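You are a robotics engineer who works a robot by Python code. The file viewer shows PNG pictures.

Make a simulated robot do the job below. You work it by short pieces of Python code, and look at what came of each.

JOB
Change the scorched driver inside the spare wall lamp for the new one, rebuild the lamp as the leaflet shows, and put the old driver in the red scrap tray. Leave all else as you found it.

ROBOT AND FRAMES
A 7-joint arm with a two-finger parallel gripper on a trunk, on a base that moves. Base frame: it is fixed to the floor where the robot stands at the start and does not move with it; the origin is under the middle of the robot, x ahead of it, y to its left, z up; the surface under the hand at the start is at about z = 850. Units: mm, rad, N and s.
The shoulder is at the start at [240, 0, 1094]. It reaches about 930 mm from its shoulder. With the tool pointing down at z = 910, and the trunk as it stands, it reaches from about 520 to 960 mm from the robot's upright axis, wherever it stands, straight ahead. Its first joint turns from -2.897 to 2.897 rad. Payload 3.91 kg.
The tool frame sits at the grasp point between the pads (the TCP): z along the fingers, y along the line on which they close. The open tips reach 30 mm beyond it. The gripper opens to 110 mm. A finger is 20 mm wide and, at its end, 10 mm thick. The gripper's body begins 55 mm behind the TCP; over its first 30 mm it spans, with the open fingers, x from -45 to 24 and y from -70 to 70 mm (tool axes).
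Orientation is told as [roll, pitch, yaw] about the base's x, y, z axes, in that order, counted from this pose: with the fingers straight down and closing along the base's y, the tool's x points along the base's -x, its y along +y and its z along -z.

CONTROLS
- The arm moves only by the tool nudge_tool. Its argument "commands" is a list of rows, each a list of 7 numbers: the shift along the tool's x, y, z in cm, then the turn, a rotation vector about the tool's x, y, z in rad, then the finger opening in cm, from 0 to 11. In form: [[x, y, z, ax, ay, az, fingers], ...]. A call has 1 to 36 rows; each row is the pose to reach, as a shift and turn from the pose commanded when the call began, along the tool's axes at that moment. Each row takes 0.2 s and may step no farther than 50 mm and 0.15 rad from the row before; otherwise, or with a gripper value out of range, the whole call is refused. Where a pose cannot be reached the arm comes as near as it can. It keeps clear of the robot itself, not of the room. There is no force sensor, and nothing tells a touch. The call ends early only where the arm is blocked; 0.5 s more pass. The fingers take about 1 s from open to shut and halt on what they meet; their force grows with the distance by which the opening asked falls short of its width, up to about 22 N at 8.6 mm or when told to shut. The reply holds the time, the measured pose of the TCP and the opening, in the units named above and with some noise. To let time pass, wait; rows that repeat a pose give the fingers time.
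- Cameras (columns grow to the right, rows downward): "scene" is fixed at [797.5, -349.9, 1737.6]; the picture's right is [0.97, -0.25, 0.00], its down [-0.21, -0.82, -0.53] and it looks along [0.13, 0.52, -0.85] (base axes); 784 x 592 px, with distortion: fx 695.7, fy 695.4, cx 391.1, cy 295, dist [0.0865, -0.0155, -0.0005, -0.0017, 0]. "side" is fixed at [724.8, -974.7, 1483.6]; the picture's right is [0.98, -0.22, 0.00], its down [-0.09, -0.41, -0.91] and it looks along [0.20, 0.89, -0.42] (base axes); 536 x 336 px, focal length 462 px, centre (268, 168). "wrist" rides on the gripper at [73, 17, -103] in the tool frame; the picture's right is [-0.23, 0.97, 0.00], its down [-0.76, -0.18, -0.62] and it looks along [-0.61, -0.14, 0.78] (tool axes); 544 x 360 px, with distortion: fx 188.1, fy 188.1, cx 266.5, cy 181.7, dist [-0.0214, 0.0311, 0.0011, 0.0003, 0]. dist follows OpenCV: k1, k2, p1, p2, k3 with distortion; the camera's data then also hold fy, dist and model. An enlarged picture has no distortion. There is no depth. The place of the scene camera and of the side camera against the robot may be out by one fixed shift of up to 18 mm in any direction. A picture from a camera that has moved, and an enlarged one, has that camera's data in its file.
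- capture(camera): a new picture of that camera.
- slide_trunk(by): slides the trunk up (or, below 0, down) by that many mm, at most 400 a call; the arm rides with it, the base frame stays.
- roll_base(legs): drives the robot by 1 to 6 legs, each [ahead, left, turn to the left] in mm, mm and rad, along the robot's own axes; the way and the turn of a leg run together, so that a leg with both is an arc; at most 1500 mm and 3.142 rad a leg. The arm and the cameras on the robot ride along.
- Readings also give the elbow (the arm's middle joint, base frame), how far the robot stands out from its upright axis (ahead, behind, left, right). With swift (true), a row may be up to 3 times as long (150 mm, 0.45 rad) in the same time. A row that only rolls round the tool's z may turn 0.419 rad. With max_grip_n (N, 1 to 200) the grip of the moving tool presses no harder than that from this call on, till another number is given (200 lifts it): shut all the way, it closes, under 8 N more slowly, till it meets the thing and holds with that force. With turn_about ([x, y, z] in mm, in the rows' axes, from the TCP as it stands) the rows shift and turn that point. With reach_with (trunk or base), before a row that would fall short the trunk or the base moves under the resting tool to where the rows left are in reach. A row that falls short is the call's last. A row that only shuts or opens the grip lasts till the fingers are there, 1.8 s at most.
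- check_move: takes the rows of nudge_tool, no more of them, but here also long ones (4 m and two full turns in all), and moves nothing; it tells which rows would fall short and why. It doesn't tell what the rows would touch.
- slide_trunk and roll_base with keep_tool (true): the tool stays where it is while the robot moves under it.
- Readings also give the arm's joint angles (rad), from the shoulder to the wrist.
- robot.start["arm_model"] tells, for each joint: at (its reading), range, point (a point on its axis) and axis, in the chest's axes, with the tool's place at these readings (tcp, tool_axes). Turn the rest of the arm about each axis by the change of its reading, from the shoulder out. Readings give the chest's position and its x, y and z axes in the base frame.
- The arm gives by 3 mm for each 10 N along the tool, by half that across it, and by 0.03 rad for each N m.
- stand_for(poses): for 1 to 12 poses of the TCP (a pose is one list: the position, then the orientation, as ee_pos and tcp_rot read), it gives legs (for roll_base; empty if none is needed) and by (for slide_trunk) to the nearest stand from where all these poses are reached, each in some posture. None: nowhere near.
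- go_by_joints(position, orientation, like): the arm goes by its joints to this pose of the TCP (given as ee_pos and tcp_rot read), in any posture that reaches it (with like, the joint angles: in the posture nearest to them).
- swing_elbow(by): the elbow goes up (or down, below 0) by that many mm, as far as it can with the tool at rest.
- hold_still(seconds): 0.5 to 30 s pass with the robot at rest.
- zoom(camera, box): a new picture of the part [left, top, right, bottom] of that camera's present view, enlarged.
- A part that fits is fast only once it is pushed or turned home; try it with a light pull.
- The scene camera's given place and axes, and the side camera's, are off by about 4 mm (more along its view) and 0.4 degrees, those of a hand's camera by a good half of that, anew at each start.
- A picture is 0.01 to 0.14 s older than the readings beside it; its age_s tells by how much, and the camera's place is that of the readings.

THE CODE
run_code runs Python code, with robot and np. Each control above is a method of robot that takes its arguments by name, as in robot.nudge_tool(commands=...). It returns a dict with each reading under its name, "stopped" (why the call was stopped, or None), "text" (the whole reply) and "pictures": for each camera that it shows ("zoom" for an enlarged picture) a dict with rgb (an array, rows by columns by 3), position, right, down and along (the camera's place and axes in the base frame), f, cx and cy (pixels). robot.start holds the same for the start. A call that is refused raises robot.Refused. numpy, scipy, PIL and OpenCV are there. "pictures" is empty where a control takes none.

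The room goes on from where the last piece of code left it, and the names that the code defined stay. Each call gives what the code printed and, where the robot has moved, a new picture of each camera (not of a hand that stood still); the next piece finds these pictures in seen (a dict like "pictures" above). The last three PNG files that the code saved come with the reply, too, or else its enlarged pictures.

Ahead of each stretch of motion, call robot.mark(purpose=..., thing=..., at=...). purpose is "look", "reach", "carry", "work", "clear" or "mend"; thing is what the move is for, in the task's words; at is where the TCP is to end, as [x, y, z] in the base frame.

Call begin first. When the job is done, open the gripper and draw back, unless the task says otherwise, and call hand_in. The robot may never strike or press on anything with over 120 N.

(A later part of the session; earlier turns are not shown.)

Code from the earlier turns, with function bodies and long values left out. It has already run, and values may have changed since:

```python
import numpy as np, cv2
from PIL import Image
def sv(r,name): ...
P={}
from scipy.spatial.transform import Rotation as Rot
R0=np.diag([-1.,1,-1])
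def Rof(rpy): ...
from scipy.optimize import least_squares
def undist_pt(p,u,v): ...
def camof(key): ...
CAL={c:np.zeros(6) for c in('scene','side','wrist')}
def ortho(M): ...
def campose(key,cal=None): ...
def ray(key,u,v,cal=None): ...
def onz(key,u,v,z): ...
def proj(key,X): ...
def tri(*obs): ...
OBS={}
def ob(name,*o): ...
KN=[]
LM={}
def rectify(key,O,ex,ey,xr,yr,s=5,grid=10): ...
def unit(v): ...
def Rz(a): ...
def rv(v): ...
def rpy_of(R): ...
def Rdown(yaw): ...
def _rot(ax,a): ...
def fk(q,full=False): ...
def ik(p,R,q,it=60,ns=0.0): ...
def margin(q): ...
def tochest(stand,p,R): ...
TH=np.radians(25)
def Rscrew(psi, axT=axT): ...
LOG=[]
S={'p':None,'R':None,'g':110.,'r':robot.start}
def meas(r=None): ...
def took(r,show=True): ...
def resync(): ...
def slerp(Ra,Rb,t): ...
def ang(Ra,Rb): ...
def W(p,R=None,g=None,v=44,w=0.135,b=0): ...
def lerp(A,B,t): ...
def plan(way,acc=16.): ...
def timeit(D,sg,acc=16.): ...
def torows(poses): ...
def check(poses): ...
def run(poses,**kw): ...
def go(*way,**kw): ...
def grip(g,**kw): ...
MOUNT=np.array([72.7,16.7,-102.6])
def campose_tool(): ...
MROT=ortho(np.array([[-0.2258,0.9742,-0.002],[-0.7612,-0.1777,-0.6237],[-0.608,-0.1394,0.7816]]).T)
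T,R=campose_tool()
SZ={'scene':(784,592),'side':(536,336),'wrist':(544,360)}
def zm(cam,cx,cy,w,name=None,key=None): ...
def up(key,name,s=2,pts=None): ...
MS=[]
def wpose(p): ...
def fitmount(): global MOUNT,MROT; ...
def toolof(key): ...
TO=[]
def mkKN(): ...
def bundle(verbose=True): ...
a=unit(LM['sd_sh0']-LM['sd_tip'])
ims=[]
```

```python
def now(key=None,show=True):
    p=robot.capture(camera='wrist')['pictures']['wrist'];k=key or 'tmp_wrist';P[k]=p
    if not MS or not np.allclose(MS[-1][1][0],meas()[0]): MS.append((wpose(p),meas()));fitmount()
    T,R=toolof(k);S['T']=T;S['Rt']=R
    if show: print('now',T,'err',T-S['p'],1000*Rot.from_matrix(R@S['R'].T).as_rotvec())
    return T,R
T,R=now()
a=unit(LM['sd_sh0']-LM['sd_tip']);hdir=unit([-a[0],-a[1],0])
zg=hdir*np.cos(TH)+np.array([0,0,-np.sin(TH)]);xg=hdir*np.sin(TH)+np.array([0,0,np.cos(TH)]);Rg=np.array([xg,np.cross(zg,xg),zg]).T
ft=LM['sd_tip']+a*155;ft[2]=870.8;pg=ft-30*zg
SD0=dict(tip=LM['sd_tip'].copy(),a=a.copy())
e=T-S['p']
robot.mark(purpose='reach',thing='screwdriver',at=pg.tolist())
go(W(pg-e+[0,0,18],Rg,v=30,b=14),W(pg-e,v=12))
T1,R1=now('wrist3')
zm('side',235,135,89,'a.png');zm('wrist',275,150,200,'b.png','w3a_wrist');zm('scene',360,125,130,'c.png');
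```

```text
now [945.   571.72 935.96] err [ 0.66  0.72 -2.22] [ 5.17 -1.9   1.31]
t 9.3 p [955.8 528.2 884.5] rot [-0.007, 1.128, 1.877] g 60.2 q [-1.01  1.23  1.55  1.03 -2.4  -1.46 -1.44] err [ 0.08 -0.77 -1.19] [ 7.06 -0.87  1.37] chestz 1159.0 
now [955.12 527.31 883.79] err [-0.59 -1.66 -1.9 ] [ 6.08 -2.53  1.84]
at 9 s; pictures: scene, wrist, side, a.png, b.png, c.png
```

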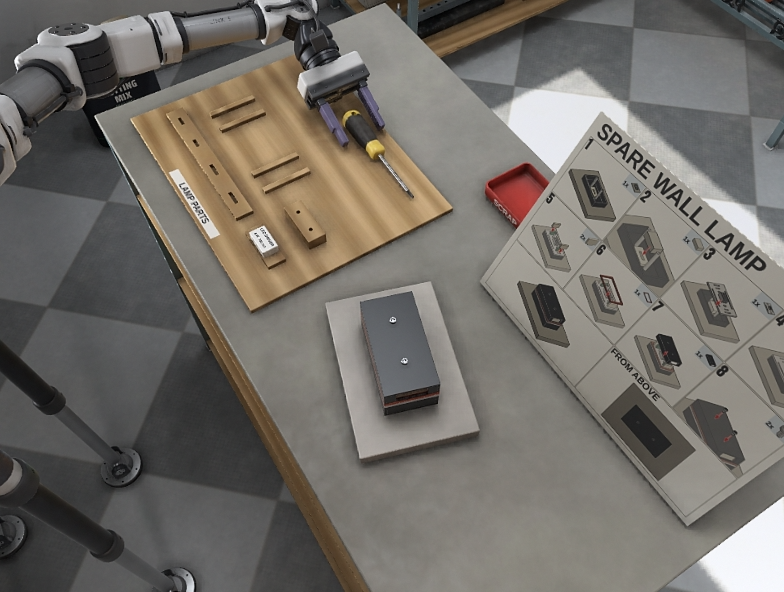

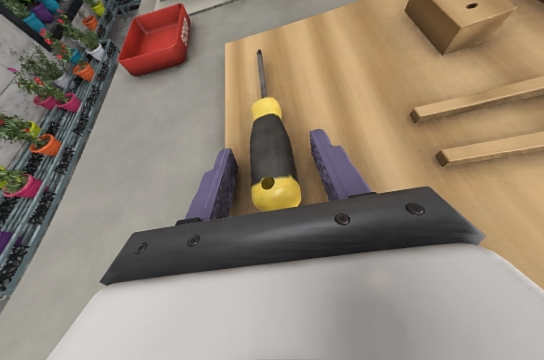

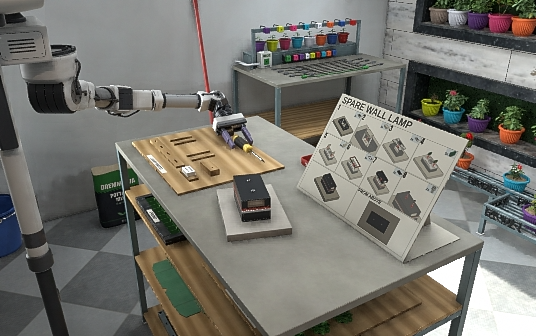

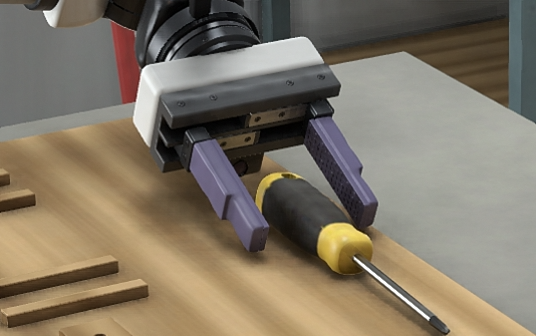

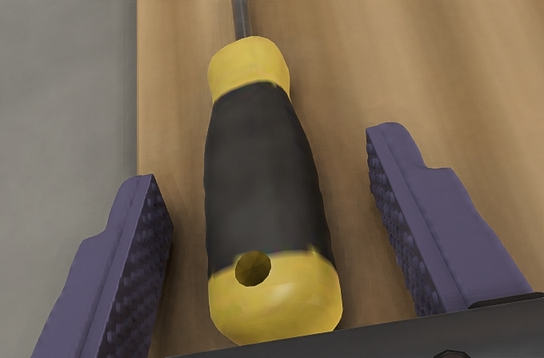

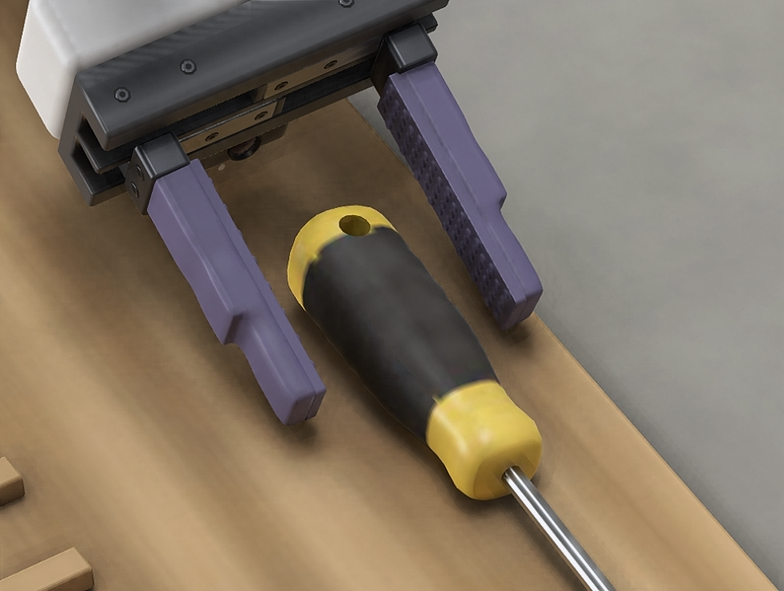

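```python
SDGRASP=(S['p'].copy(),S['R'].copy())
grip(0)
T2,R2=now('wrist4')
print(P['wrist3']['position'].tolist(),P['wrist4']['position'].tolist())
zm('wrist',262,70,90,'a.png','w4a_wrist');zm('scene',380,155,130,'b.png','sd4_scene');zm('side',258,150,89,'c.png','sd4_side');
```

```text
t 10.5 p [955.5 528.3 884.7] rot [-0.009, 1.128, 1.877] g 32.9 q [-1.01  1.23  1.55  1.03 -2.4  -1.46 -1.44] err [-0.22 -0.67 -0.99] [ 7.32 -1.69  3.18] chestz 1159.0 
now [954.81 527.49 884.04] err [-0.9  -1.48 -1.66] [ 6.24 -2.62  2.4 ]
[919.6, 580.7, 993.4] [919.2, 580.8, 993.6]
at 11 s; pictures: scene, wrist, side, a.png, b.png, c.png
```

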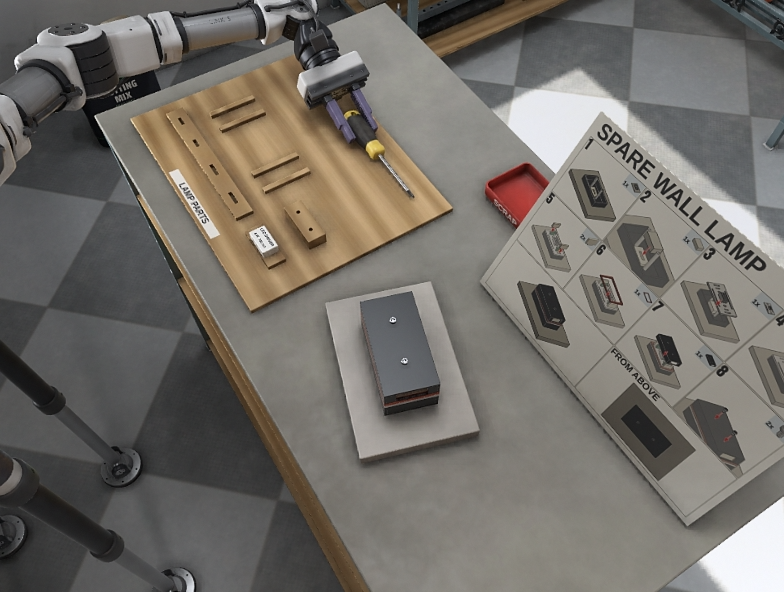

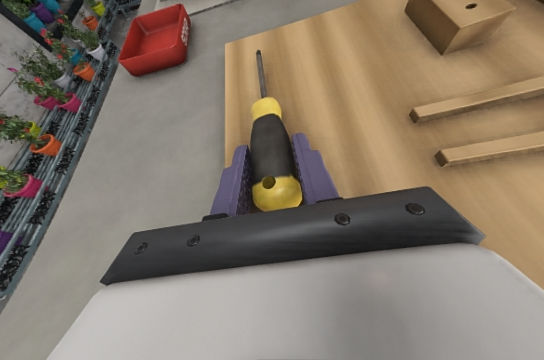

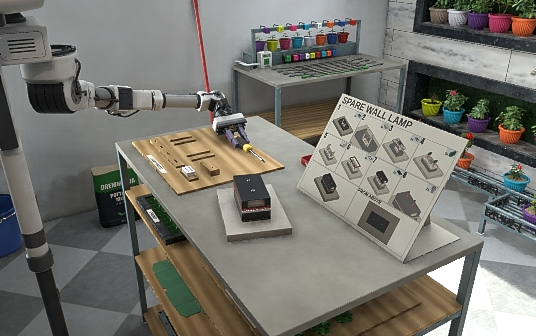

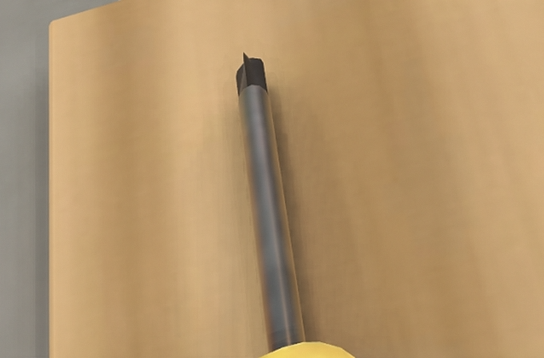

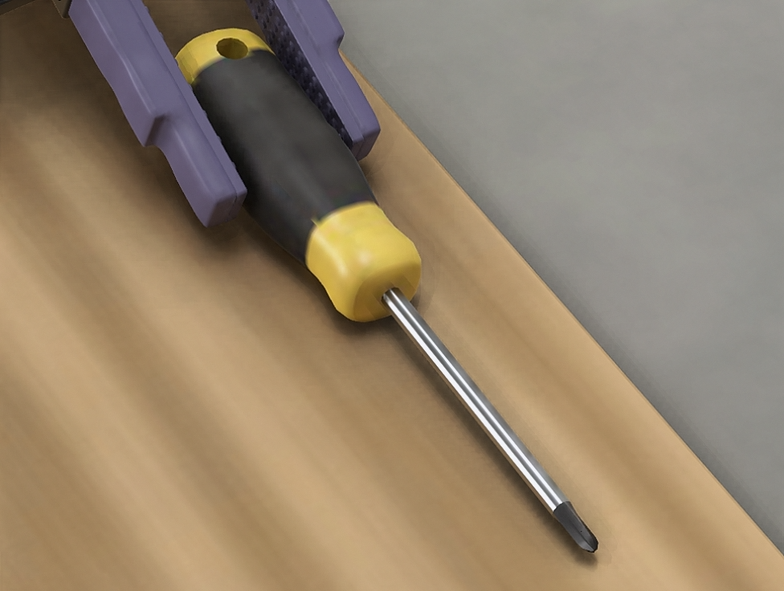

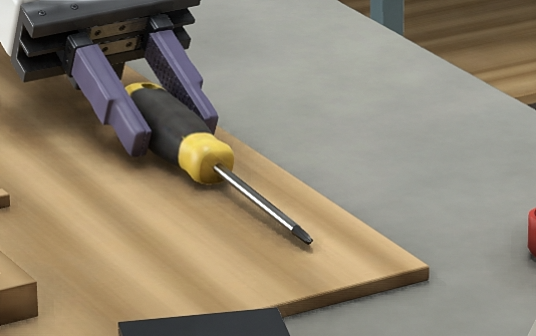

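```python
ims=[]
for n in('sF','sN'):
    u,v=proj('scene0',LM[n]);zm('scene',u,v,30,None,n+'_scene')
    ims.append(rectify(n+'_scene',LM[n],[1,0,0],[0,1,0],(-8,8),(-8,8),s=30,grid=2))
im2=[]
for n in('sF','sN'):
    u,v=proj('side0',LM[n]);p=zm('side',u,v,20,None,n+'_side');im2.append(cv2.resize(p['rgb'],(480,301)))
Image.fromarray(np.vstack([np.hstack(ims),np.hstack(im2)])).save('a.png')
u,v=proj('scene0',LM['sd_tip']+a*8);p=zm('scene',u,v,30,'b.png');print(p['f'])
u,v=proj('side0',LM['sd_tip']+a*8);zm('side',u,v,20,'c.png');
```

```text
11113.4
at 11 s; pictures: a.png, b.png, c.png
```

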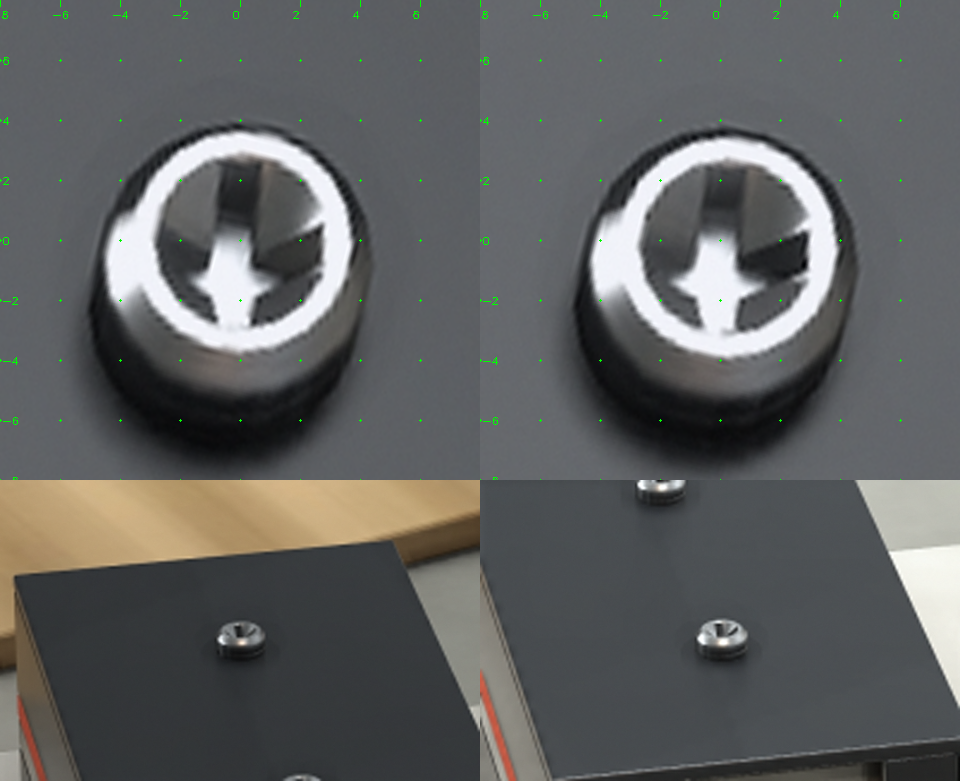

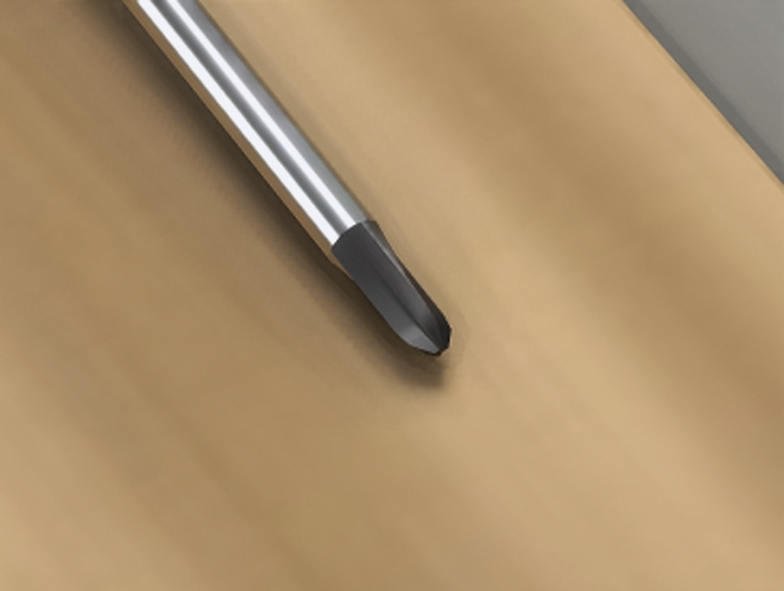

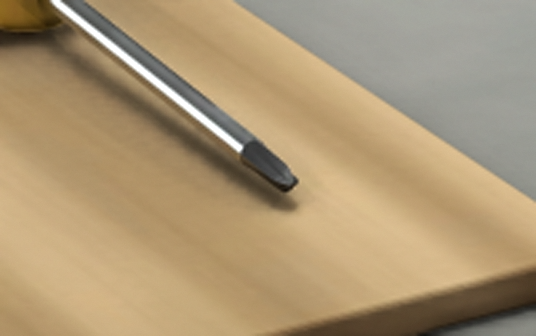

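```python
tipW,e1=tri(('sd4_scene',594,549),('sd4_side',311,242),('w4a_wrist',248.5,60));shW,e2=tri(('sd4_scene',390.5,294),('sd4_side',217.5,168))
T,R=toolof('wrist4');tipT=R.T@(tipW-T);axT=unit(R.T@(tipW-shW));print(tipW,e1,e2,tipT,axT*100)
A0=R0.T@Rscrew(0,axT)   # tool axes in shaft frame
def shaftframe(T,R): return T+R@tipT,R@A0.T
tp,Rs=shaftframe(T,R)
hl=Rs.T@(LM['sd_hole']-tp);print('hole in shaft frame',hl,np.degrees(np.arctan2(hl[1],hl[0])))
for d in(-30,-15,0,15):
    print(d,[proj('w4a_wrist',tp+Rs@[2.4*np.cos(np.radians(d+k)),2.4*np.sin(np.radians(d+k)),-3]) for k in(0,90,-90)])
up('w4a_wrist',None)
Image.fromarray(cv2.resize(P['w4a_wrist']['rgb'][40:110,210:290],None,fx=10,fy=10,interpolation=cv2.INTER_CUBIC)).save('a.png')
def zroll(Ra,Rb,turns=0):
    # split Ra->Rb in a swing of z and a roll about z
    za,zb=Ra[:,2],Rb[:,2];v=np.cross(za,zb);s=np.linalg.norm(v);sw=v/max(s,1e-9)*np.arctan2(s,za@zb)
    Q=(rv(sw)@Ra).T@Rb;ro=np.arctan2(Q[1,0],Q[0,0])+2*np.pi*turns
    return (lambda ts,tr: rv(sw*ts)@Ra@Rz(ro*tr)),ro
def sm(t,a=0,b=1): x=np.clip((t-a)/(b-a),0,1);return x*x*(3-2*x)
def stand_now():
    r=S['r'];return np.array(r['chest position']),ortho(np.array(r['chest axes']).T)
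def simq(poses,ns=0.02,q=None):
    c,Rc=stand_now();q=np.array(S['r']['joint angles']) if q is None else q;out=[]
    for p,R,g in poses:
        q,e=ik(Rc.T@(p-c),Rc.T@R,q,it=12,ns=ns);out.append(np.r_[q,e])
    return np.array(out)
PS0=np.radians(-195)
Rh=Rscrew(PS0,axT);ph=LM['sF']+[0,0,15]-Rh@tipT
f,ro=zroll(S['R'],Rh);print(ro)
if ro<0: f,ro=zroll(S['R'],Rh,1)
p0=S['p'].copy();D=[]
for t in np.linspace(0,1,1500):
    p=p0+(ph-p0)*np.array([sm(t,.08,.9),sm(t,.08,.9),0])+np.array([-60*np.sin(np.pi*sm(t,.08,.9)),0,(ph[2]+25-p0[2])*(1-(1-min(t/.5,1))**2)-25*sm(t,.8,1)])
    D.append((p,f(sm(t,.03,.75),np.clip((t-.06)/.9,0,1))))
pl=timeit(D,[(44,.14,0.)]*len(D));print(len(pl))
Q=simq(pl)
for (p,R,g),q in list(zip(pl,Q))[::3]: print(p,p+R@tipT,q)
check(pl);
```

```text
[1012.17  355.78  864.04] [0.72, 0.75, 1.14] [0.05, 0.05] [ 59.26  -1.51 172.22] [38.04  0.51 92.48]
hole in shaft frame [  15.54   -2.53 -192.92] -9.24895693973998
-30 [array([235.21,  57.82]), array([252.36,  58.03]), array([235.18,  76.59])]
-15 [array([237.73,  55.71]), array([254.24,  60.83]), array([233.28,  73.85])]
0 [array([240.67,  54.4 ]), array([255.4 ,  64.07]), array([232.07,  70.66])]
15 [array([243.82,  53.98]), array([255.76,  67.51]), array([231.66,  67.22])]
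-1.22236943769351
43
[955.72 528.97 893.4 ] [1012.61  357.    874.32] [-1.    1.24  1.54  1.02 -2.41 -1.48 -1.45  0.  ]
[955.64 528.83 973.26] [1001.85  354.28  949.34] [-1.04  1.32  1.46  1.14 -2.41 -1.5  -1.44  0.  ]
[ 949.82  517.48 1031.39] [967.44 342.03 985.78] [-1.05  1.39  1.37  1.23 -2.34 -1.55 -1.2   0.  ]
[ 936.68  491.51 1077.09] [924.74 327.33 999.13] [-1.05  1.45  1.3   1.36 -2.27 -1.59 -0.97  0.  ]
[ 919.34  455.12 1111.59] [879.89 316.83 999.8 ] [-1.03  1.52  1.24  1.49 -2.21 -1.65 -0.75  0.  ]
[ 901.46  411.45 1135.98] [839.74 311.96 996.46] [-0.99  1.59  1.21  1.6  -2.17 -1.72 -0.54  0.  ]
[ 886.99  362.88 1150.94] [811.18 309.83 994.06] [-0.91  1.66  1.19  1.69 -2.15 -1.8  -0.32  0.  ]
[ 879.3   311.41 1156.64] [799.43 305.26 993.07] [-0.78  1.73  1.21  1.73 -2.14 -1.87 -0.09  0.  ]
[ 880.07  259.02 1156.7 ] [806.18 292.93 993.71] [-0.62  1.79  1.26  1.7  -2.14 -1.93  0.18  0.  ]
[ 888.47  208.16 1156.7 ] [828.43 269.17 995.93] [-0.44  1.84  1.33  1.63 -2.14 -1.99  0.5   0.  ]
[ 901.17  162.21 1156.7 ] [859.07 233.03 994.25] [-0.28  1.89  1.42  1.51 -2.16 -2.01  0.89  0.06]
[ 913.45  125.83 1156.7 ] [889.36 187.02 986.85] [-0.17  1.91  1.47  1.41 -2.17 -2.01  1.3   0.  ]
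[ 921.41  103.66 1153.12] [909.7  145.24 976.18] [-0.1   1.91  1.49  1.35 -2.16 -2.    1.71  0.  ]
[ 923.23   98.62 1140.33] [915.3  116.6  959.26] [-0.09  1.88  1.49  1.36 -2.14 -1.99  2.11  0.  ]
[ 923.23   98.62 1131.7 ] [913.52 103.75 949.89] [-0.09  1.88  1.51  1.37 -2.14 -1.97  2.34  0.  ]
36 would fall short: row 24, 25, 26, 27, 28, 29, 30, 31, 32, 33, 34, 35, 36 (row 24: joint 2, 7 at its end (1 is at the shoulder); short by 14.0 mm and 2.426 rad; another posture of the arm reaches the last pose; with reach_with the robot looks for a place from which the rows are in reach)
at 11 s; pictures: scene, wrist, side, a.png
```

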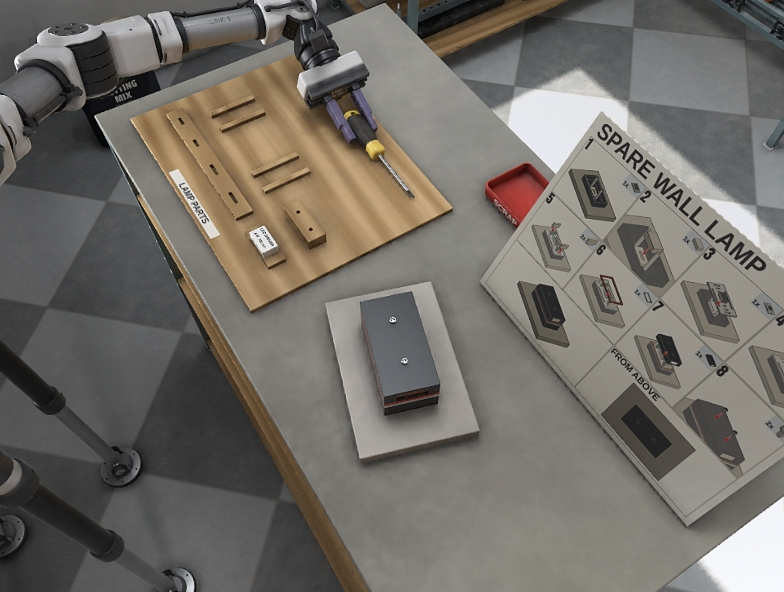

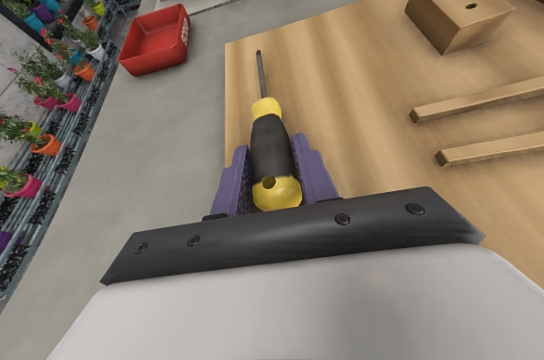

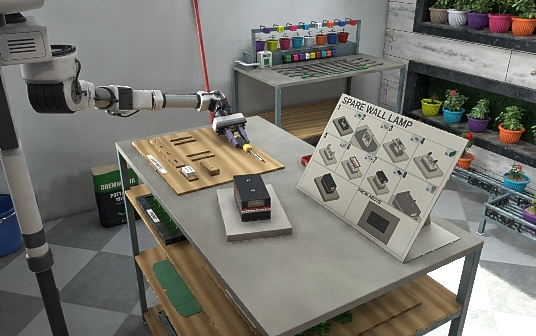

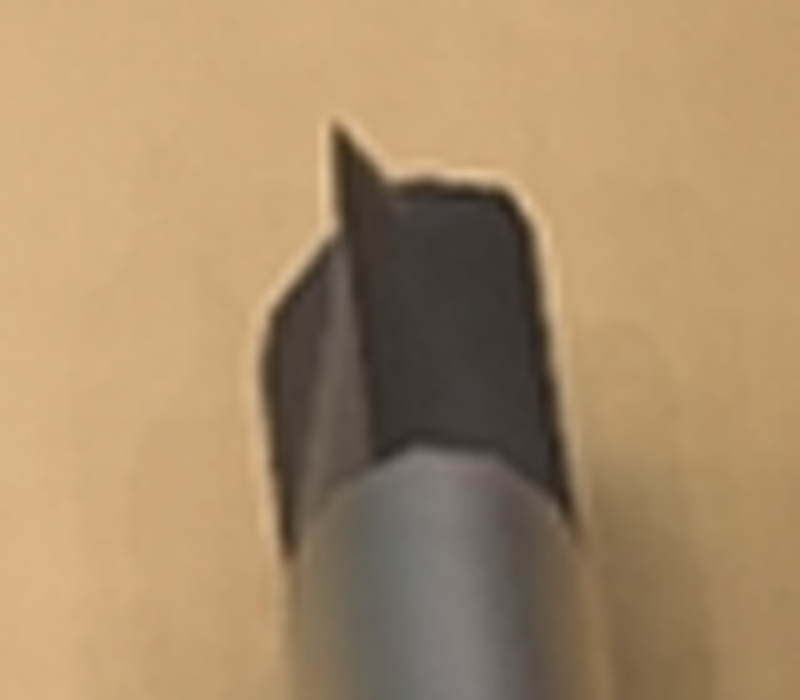

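```python
def torows(poses):
    out=[];prev=np.zeros(3)
    for p,R,g in poses:
        w=Rot.from_matrix(S['R'].T@R).as_rotvec();n=np.linalg.norm(w)
        if n>1e-6:
            w2=w*(n-2*np.pi)/n
            if np.linalg.norm(w2-prev)<np.linalg.norm(w-prev): w=w2
        prev=w;out.append([float(x) for x in np.r_[S['R'].T@(p-S['p'])/10,w,g/10]])
    return out
def check(poses):
    if len(poses)>36: poses=[poses[int(round(i))] for i in np.linspace(0,len(poses)-1,36)]
    r=robot.check_move(commands=torows(poses));print(len(poses),r['text']);return r
tipT=np.array([59.2,-0.8,172.3]);axT=unit([38.0,0.3,92.5])
PS0=np.radians(-192)
Rh=Rscrew(PS0,axT);ph=LM['sF']+[0,0,12]-Rh@tipT
f,ro=zroll(S['R'],Rh,1)
p0=S['p'].copy();D=[]
for t in np.linspace(0,1,1500):
    p=p0+(ph-p0)*np.array([sm(t,.05,.92),sm(t,.05,.92),0])+np.array([-30*np.sin(np.pi*sm(t,.05,.92)),0,(ph[2]+12-p0[2])*(1-(1-min(t/.55,1))**2)-12*sm(t,.85,1)])
    D.append((p,f(sm(t,.02,.8),np.clip((t-.04)/.94,0,1))))
pl=timeit(D,[(44,.14,0.)]*len(D));print(len(pl))
Q=simq(pl,ns=.1)
for (p,R,g),q in list(zip(pl,Q))[::4]: print(p,p+R@tipT,q)
r=check(pl);print(r.keys())
```

```text
42
[955.72 528.97 893.33] [1011.95  356.74  874.17] [-1.    1.23  1.52  1.02 -2.4  -1.48 -1.46  0.  ]
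[953.94 522.95 978.21] [985.53 346.23 947.14] [-1.04  1.28  1.38  1.17 -2.32 -1.53 -1.29  0.  ]
[ 944.62  490.93 1043.11] [938.23 322.4  974.2 ] [-1.04  1.36  1.29  1.34 -2.23 -1.57 -0.98  0.  ]
[ 930.93  440.21 1090.04] [889.64 303.87 976.47] [-1.01  1.47  1.25  1.5  -2.17 -1.62 -0.68  0.  ]
[ 917.69  378.33 1121.17] [851.47 295.02 973.29] [-0.92  1.6   1.25  1.61 -2.15 -1.68 -0.37  0.  ]
[ 909.44  310.76 1137.74] [833.85 288.29 973.5 ] [-0.77  1.74  1.29  1.66 -2.15 -1.75 -0.04  0.  ]
[ 908.43  242.34 1140.76] [840.19 272.03 974.46] [-0.57  1.84  1.37  1.62 -2.17 -1.82  0.34  0.01]
[ 913.24  178.83 1140.76] [864.2  238.35 975.7 ] [-0.35  1.92  1.48  1.52 -2.19 -1.89  0.8   0.01]
[ 919.65  128.51 1140.76] [892.83 187.27 970.4 ] [-0.18  1.95  1.56  1.42 -2.22 -1.92  1.31  0.01]
[ 923.45  102.07 1138.98] [912.27 134.64 960.08] [-0.11  1.95  1.58  1.37 -2.22 -1.92  1.84  0.01]
[ 923.72  100.2  1129.61] [913.78 105.12 947.76] [-0.1   1.94  1.59  1.37 -2.21 -1.9   2.31  0.  ]
36 every row is in reach
dict_keys(['stopped', 'text', 'every row is in reach', 'pictures'])
at 11 s; pictures: scene, wrist, side
```

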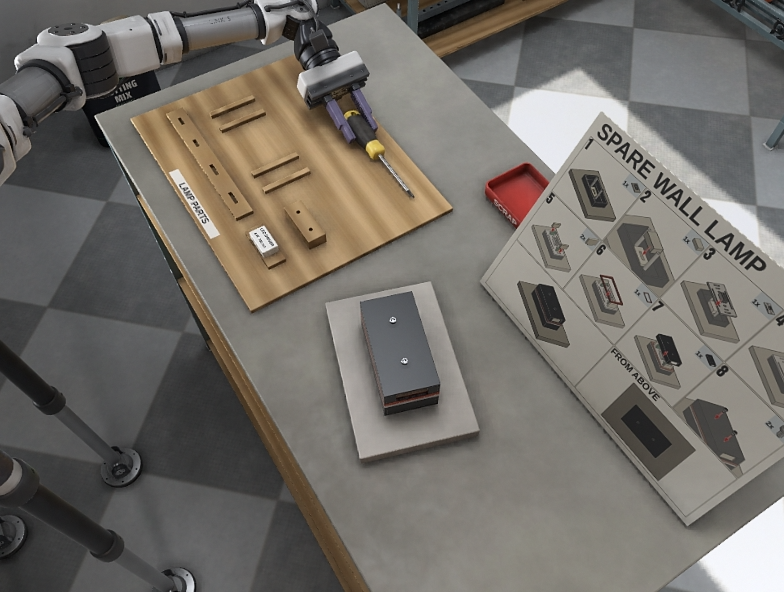

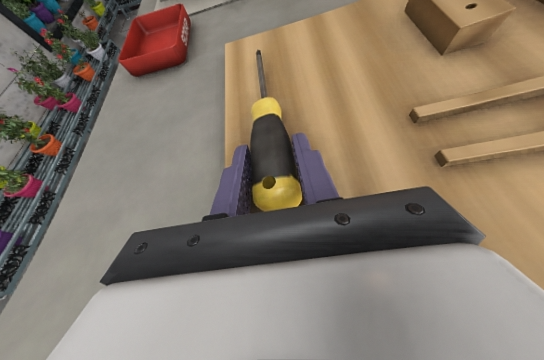

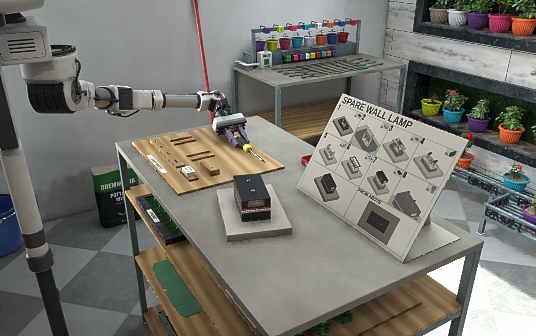

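```python
pl=timeit(D,[(46,.175,0.)]*len(D));print(len(pl))
robot.mark(purpose='carry',thing='screwdriver to the far screw',at=ph.tolist())
r=run(pl,swift=True);print(r['text'])
T,R=now('wrist5')
def look(X,tag=None,ws=(60,45,70),cams=('scene','side','wrist'),marks=None,name='a.png'):
    ims=[]
    for c,w in zip(('scene','side','wrist'),ws):
        if c not in cams: continue
        if c=='wrist':
            P['tmp_wrist']=robot.capture(camera='wrist')['pictures']['wrist'];u,v=proj('tmp_wrist',X)
        else: u,v=proj(c+'0',X)
        k=(tag or 'tmp')+'z_'+c;zm(c,u,v,w,None,k);im=P[k]['rgb'].copy()
        if marks is not None:
            for m in marks:
                uu,vv=proj(k,m)
                if abs(uu)<3000 and abs(vv)<3000: cv2.circle(im,(int(round(uu*8)),int(round(vv*8))),12,(0,255,0),-1,cv2.LINE_AA,3)
        Image.fromarray(im).save({'scene':'a.png','side':'b.png','wrist':'c.png'}[c])
tp=T+R@tipT;print('tip',tp,'axis',R@axT*100)
look(LM['sF']+[0,0,12],'h1',ws=(70,50,60),marks=[tp,LM['sF'],tp-R@axT*25])
```

```text
35
t 17.9 p [ 924.6  100.  1125.6] rot [-0.007, -0.393, 2.935] g 32.9 q [-0.1   1.86  1.5   1.38 -2.14 -1.96  2.28] err [ 0.88 -0.2  -3.16] [4.06 2.43 0.77] chestz 1158.6 
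clock: 17.9
ee_pos: [924.6, 100.0, 1125.6]
tcp_rot: [-0.007, -0.393, 2.935]
grip_width: 32.9
joint angles: [-0.101, 1.862, 1.504, 1.381, -2.142, -1.96, 2.281]
elbow: [779.2, 362.5, 1265.8]
joints allow a turn about the tool's z of: [0.698, -5.411]
trunk travel left (down, up): [-674.0, 8.0]
robot x, y, heading: [218.0, 184.0, 0.311]
stands out: [763.0, 340.0, 340.0, 391.0]
chest position: [353.8, 226.3, 1158.6]
chest axes: [[0.952, 0.3061, -0.0001], [-0.3061, 0.952, -0.0001], [0.0001, 0.0001, 1.0]]
now [ 924.8    99.27 1126.56] err [ 1.08 -0.93 -2.2 ] [ 1.08  3.02 -0.22]
tip [914.06 103.02 944.73] axis [  -0.3     0.11 -100.  ]
at 18 s; pictures: scene, wrist, side, a.png, b.png, c.png
```

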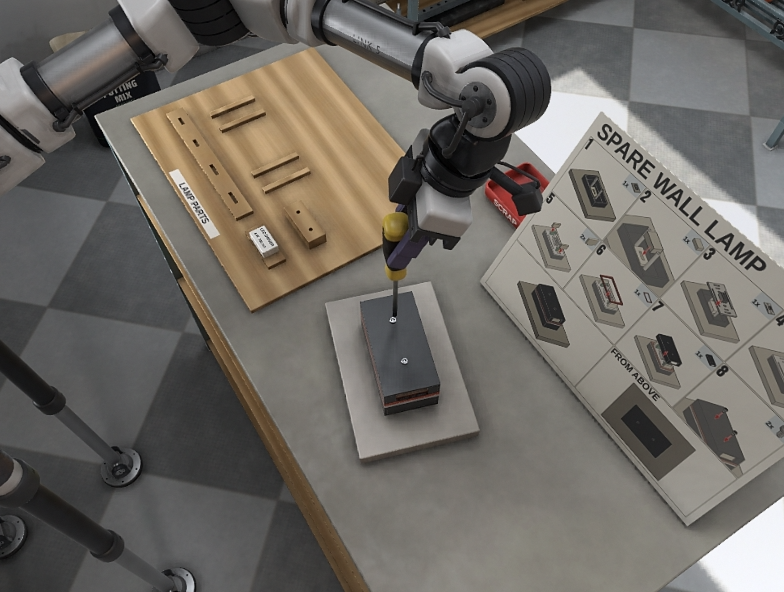

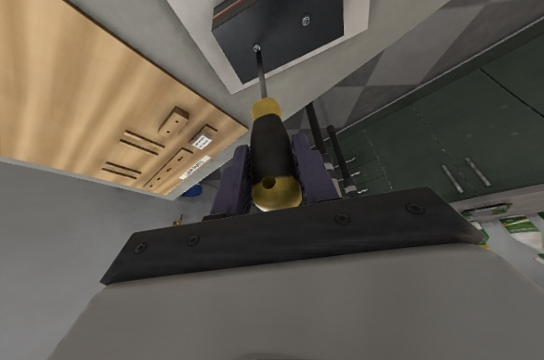

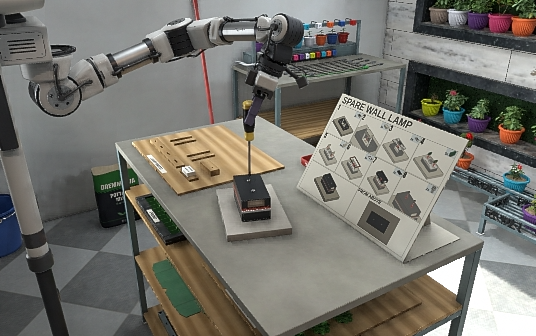

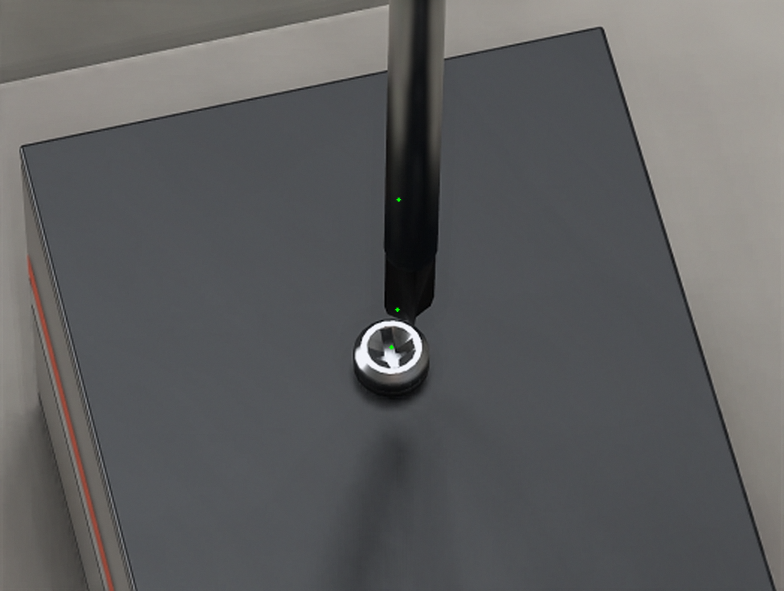

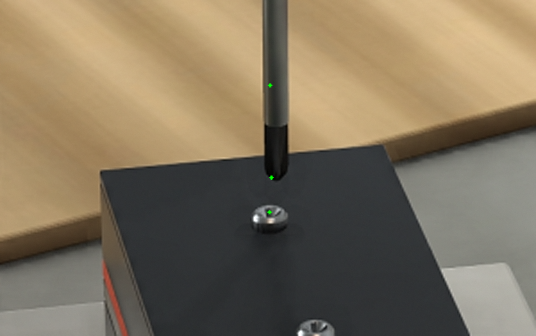

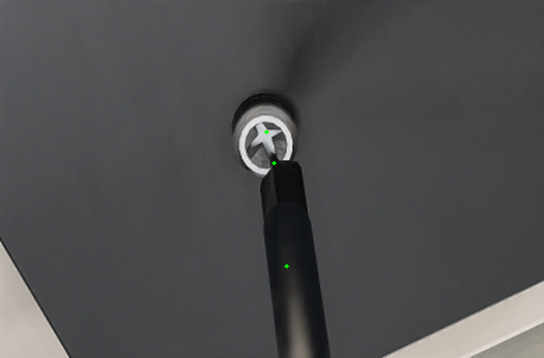

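```python
def rel(tag,X,ref,pt):
    # ref, pt: {cam:(u,v)}; returns point triangulated with each camera shifted so that ref falls on X
    obs=[]
    for c in pt:
        k=tag+'z_'+c;d=proj(k,X)-np.array(ref[c]) if c in ref else np.zeros(2)
        obs.append((k,*(np.array(pt[c])+d)))
    return tri(*obs)
tw,e=rel('h1',LM['sF'],dict(scene=(392,346),side=(269.5,211.5),wrist=(266,145)),dict(scene=(409.5,315),side=(276,181),wrist=(279,161)))
print(tw,e,tw-LM['sF'],R.T@(tw-T))
zm('wrist',275,45,150,'a.png','w5a_wrist')
for n in['FL','FR','NL','NR','sF','sN']:print(n,proj('w5a_wrist',LM[n]))
u,v=proj('scene0',tw+[0,0,50]);zm('scene',u,v,130,'b.png','sh5_scene')
u,v=proj('side0',tw+[0,0,50]);zm('side',u,v,89,'c.png','sh5_side')
for k in('sh5_scene','sh5_side'):print(proj(k,tw),proj(k,tw+[0,0,90]))
```

```text
[915.08 101.84 944.15] [0.27, 0.17, 0.18] [ 1.55 -1.91  9.26] [ 60.57   0.14 172.36]
FL [155.46 298.53]
FR [ 40.92 103.74]
NL [520.88 120.58]
NR [ 504.12 -186.42]
sF [205.89 165.46]
sN [383.55  68.67]
[391.12 416.87] [392.8  189.65]
[270.13 272.41] [266.66  81.73]
at 18 s; pictures: a.png, b.png, c.png
```

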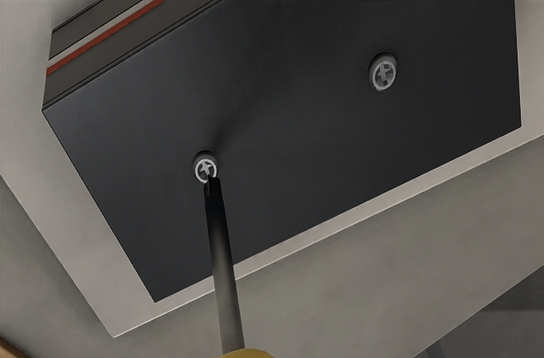

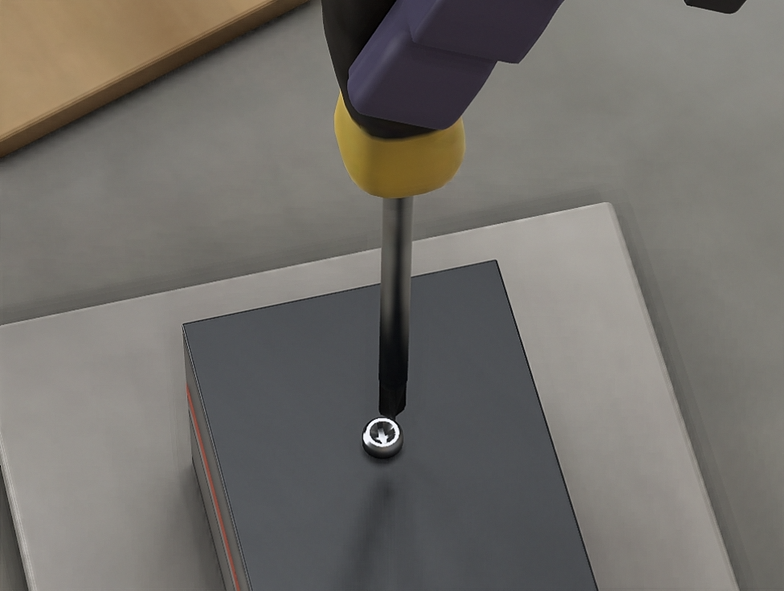

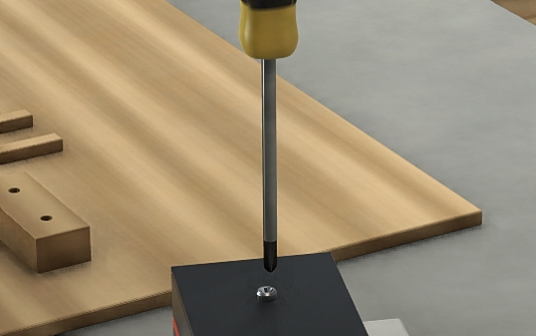

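```python
ob('sF',('h1z_wrist',266,145),('h1z_scene',392,346),('h1z_side',269.5,211.5));ob('sN',('w5a_wrist',383,74.5));ob('FL',('w5a_wrist',156,302));ob('FR',('w5a_wrist',42,109));ob('NL',('w5a_wrist',521,125));ob('baseFL',('w5a_wrist',114,337))
ob('tip5',('h1z_scene',409.5,315),('h1z_side',276,181),('h1z_wrist',279,161))
bundle()
T,R=toolof('wrist5');print(LM['sF'],LM['sN'],LM['tip5'],R.T@(LM['tip5']-T))
for n in['FL','FR','NL','NR','botNL']:print(n,*tri(*OBS[n]))
def sdpose(tip,psi):
    R=Rscrew(psi,axT);return (np.asarray(tip,float)-R@tipT,R)
def stroke_poses(tip,psi0,psi1,dz=0,step=.145):
    n=int(np.ceil(abs(psi1-psi0)/step))+2
    w=np.ones(n);w[0]=w[-1]=.35;w[1]=w[-2]=.75;s=np.cumsum(w)/w.sum()
    return [(*sdpose(np.asarray(tip)+[0,0,dz*t],psi0+(psi1-psi0)*t),0.) for t in s]
pl=stroke_poses(LM['sF']+[0,0,-3],PS0,PS0+1.5*np.pi);print(len(pl),ang(pl[5][1],pl[6][1]))
Q=simq(pl,ns=.1);print(Q[::5],Q[-1]);
r=robot.check_move(commands=torows(pl));print(r['text'])
```

```text
scene [-3.95 -2.29  5.91] [-1.22 -0.27 -2.82]
side [-5.97  3.02  1.7 ] [-3.4   3.37 -0.12]
wrist [-4.69  1.07 -0.19] [1.22 3.05 1.06]
shift [-3.9   4.12 -3.59] cost 23.3 126
[912.9  104.03 935.66] [912.01  42.21 935.15] [914.52 102.3  944.93] [ 59.68  -0.19 171.88]
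FL [877.04 144.52 931.18] [0.07, 0.02, 0.08]
FR [949.81 143.82 931.12] [0.11, 0.05, 0.07]
NL [875.06   2.01 930.9 ] [0.1, 0.11, 0.19]
NR [948.05   1.12 930.91] [0.01, 0.01]
botNL [875.4    1.56 870.05] [0.06, 0.06]
35 0.14193942712002108
[[-0.12  1.88  1.55  1.41 -2.18 -1.9   2.25  0.01]
 [-0.27  1.87  1.51  1.51 -2.26 -1.68  1.64  0.01]
 [-0.44  1.82  1.41  1.73 -2.15 -1.45  0.91  0.01]
 [-0.55  1.82  1.35  1.95 -1.91 -1.29  0.07  0.01]
 [-0.5   1.83  1.32  2.07 -1.64 -1.39 -0.82  0.01]
 [-0.34  1.86  1.35  2.04 -1.54 -1.65 -1.61  0.  ]
 [-0.18  1.95  1.47  1.86 -1.67 -1.82 -2.27  0.  ]] [-0.1   2.01  1.57  1.72 -1.81 -1.85 -2.63  0.  ]
every row is in reach
at 18 s; pictures: scene, wrist, side
```

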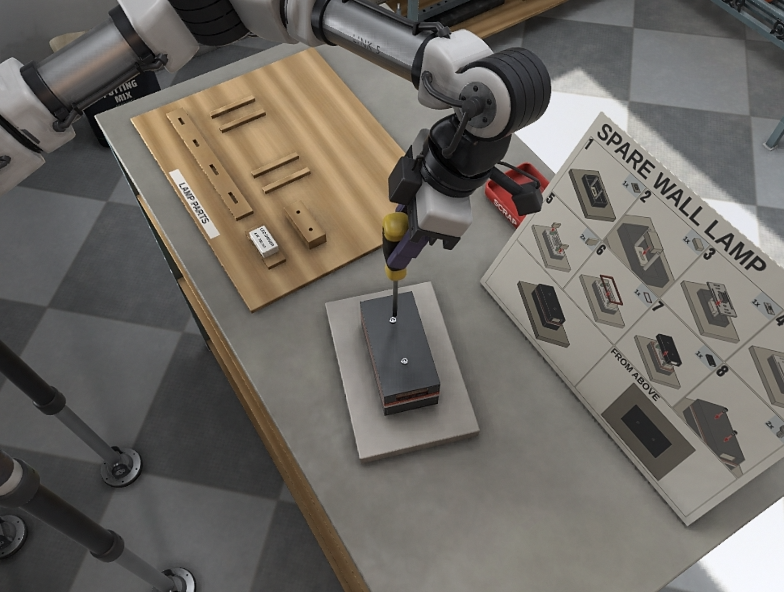

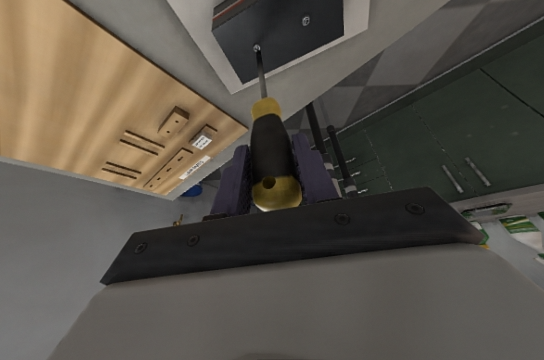

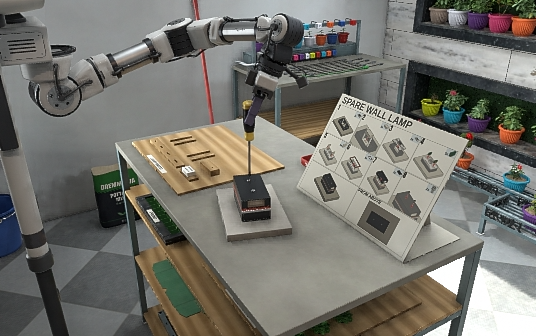

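```python
tipT=np.array([59.9,-0.1,172.0])
def ctip(): return S['p']+S['R']@tipT
off=ctip()-LM['tip5'];print(off)
sF=LM['sF'].copy();sN=LM['sN'].copy()
tgt=sdpose(sF+off+[0,0,-4.5],PS0)
robot.mark(purpose='work',thing='far screw: set the bit in',at=tgt[0].tolist())
go(W(*sdpose(sF+off+[0,0,4],PS0),v=6,b=2),W(*tgt,v=3))
T,R=now('wrist6');print('tip',T+R@tipT-sF)
look(sF+[0,0,8],'h2',ws=(50,36,50),marks=[sF])
```

```text
[-0.4   0.61  1.97]
t 19.2 p [ 922.1  100.8 1113.8] rot [-0.005, -0.39, 2.936] g 32.9 q [-0.11  1.84  1.51  1.41 -2.12 -1.94  2.27] err [-0.   -1.13 -1.19] [ 1.63 -0.13  2.54] chestz 1158.7 
now [ 923.08  101.05 1113.9 ] err [ 0.98 -0.88 -1.09] [ 1.68 -1.63 -0.55]
tip [ 0.88  0.04 -3.63]
at 19 s; pictures: scene, wrist, side, a.png, b.png, c.png
```

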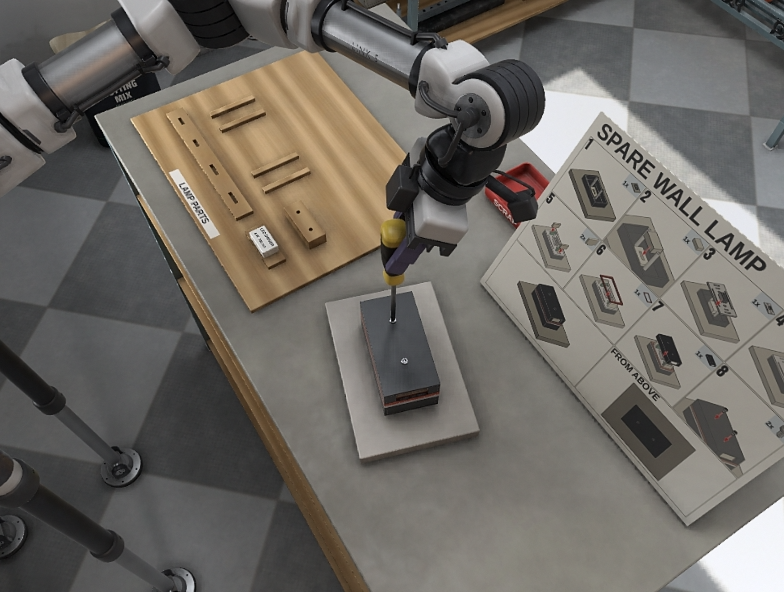

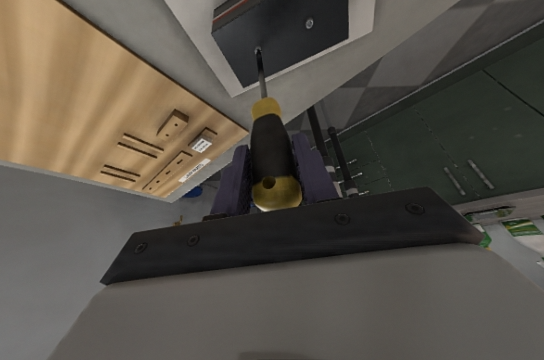

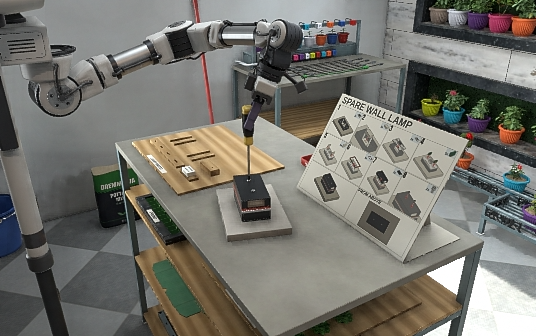

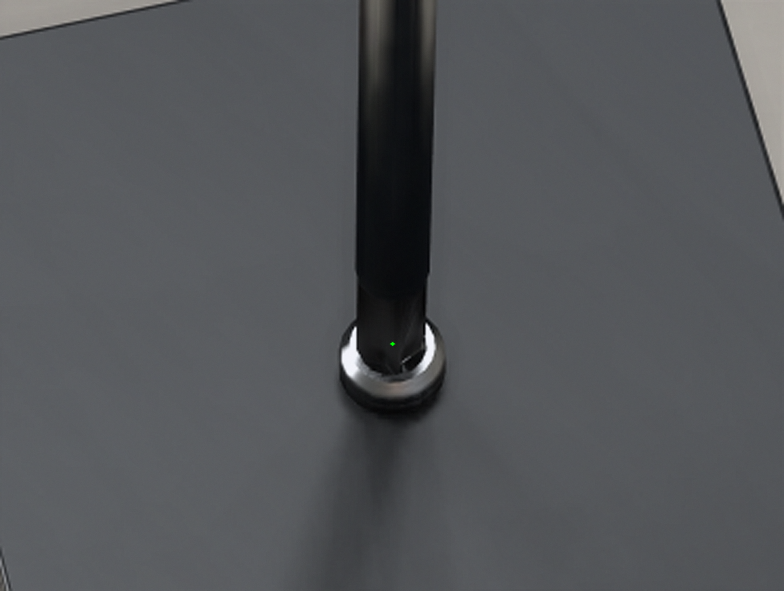

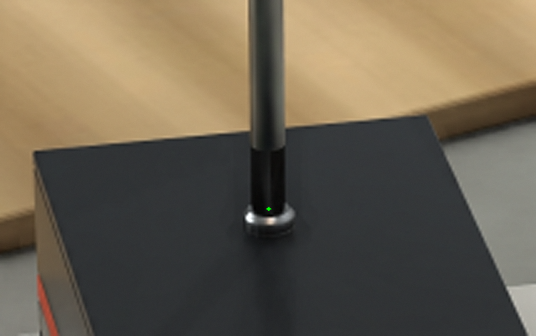

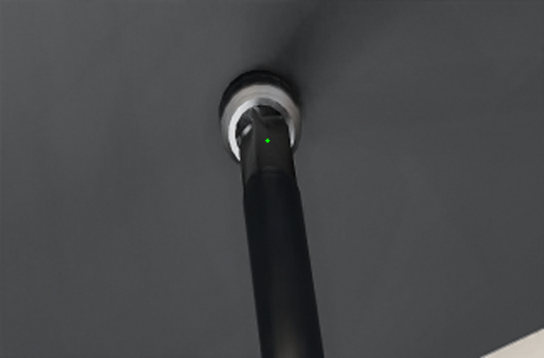

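```python
def stroke_poses(tip,psi0,psi1,dz=0,step=.145,z0=0):
    n=int(np.ceil(abs(psi1-psi0)/step))+2
    w=np.ones(n);w[0]=w[-1]=.35;w[1]=w[-2]=.75;s=np.cumsum(w)/w.sum()
    return [(*sdpose(np.asarray(tip)+[0,0,dz*t],psi0+(psi1-psi0)*t),0.) for t in s]
c0=sF+off+[-0.3,0,-6.3]
pl=[(*sdpose(c0,PS0),0.)]+stroke_poses(c0,PS0,PS0+np.pi/2)
robot.mark(purpose='work',thing='far screw: unscrew',at=pl[-1][0].tolist())
run(pl)
T,R=now('wrist7');print('tip',T+R@tipT-sF)
look(sF+[0,0,8],'h3',ws=(50,36,50),marks=[sF])
```

```text
t 22.5 p [ 915.9  113.  1113.9] rot [-0.001, -0.387, -1.781] g 32.9 q [-0.48  1.89  1.45  1.77 -2.19 -1.34  0.8 ] err [ 0.99 -1.24  0.71] [ 2.3  -2.61 -0.55] chestz 1158.7 
now [ 915.98  114.13 1112.68] err [ 1.07 -0.1  -0.51] [ 2.76 -0.27 -1.36]
tip [ 0.41  1.01 -4.86]
at 23 s; pictures: scene, wrist, side, a.png, b.png, c.png
```

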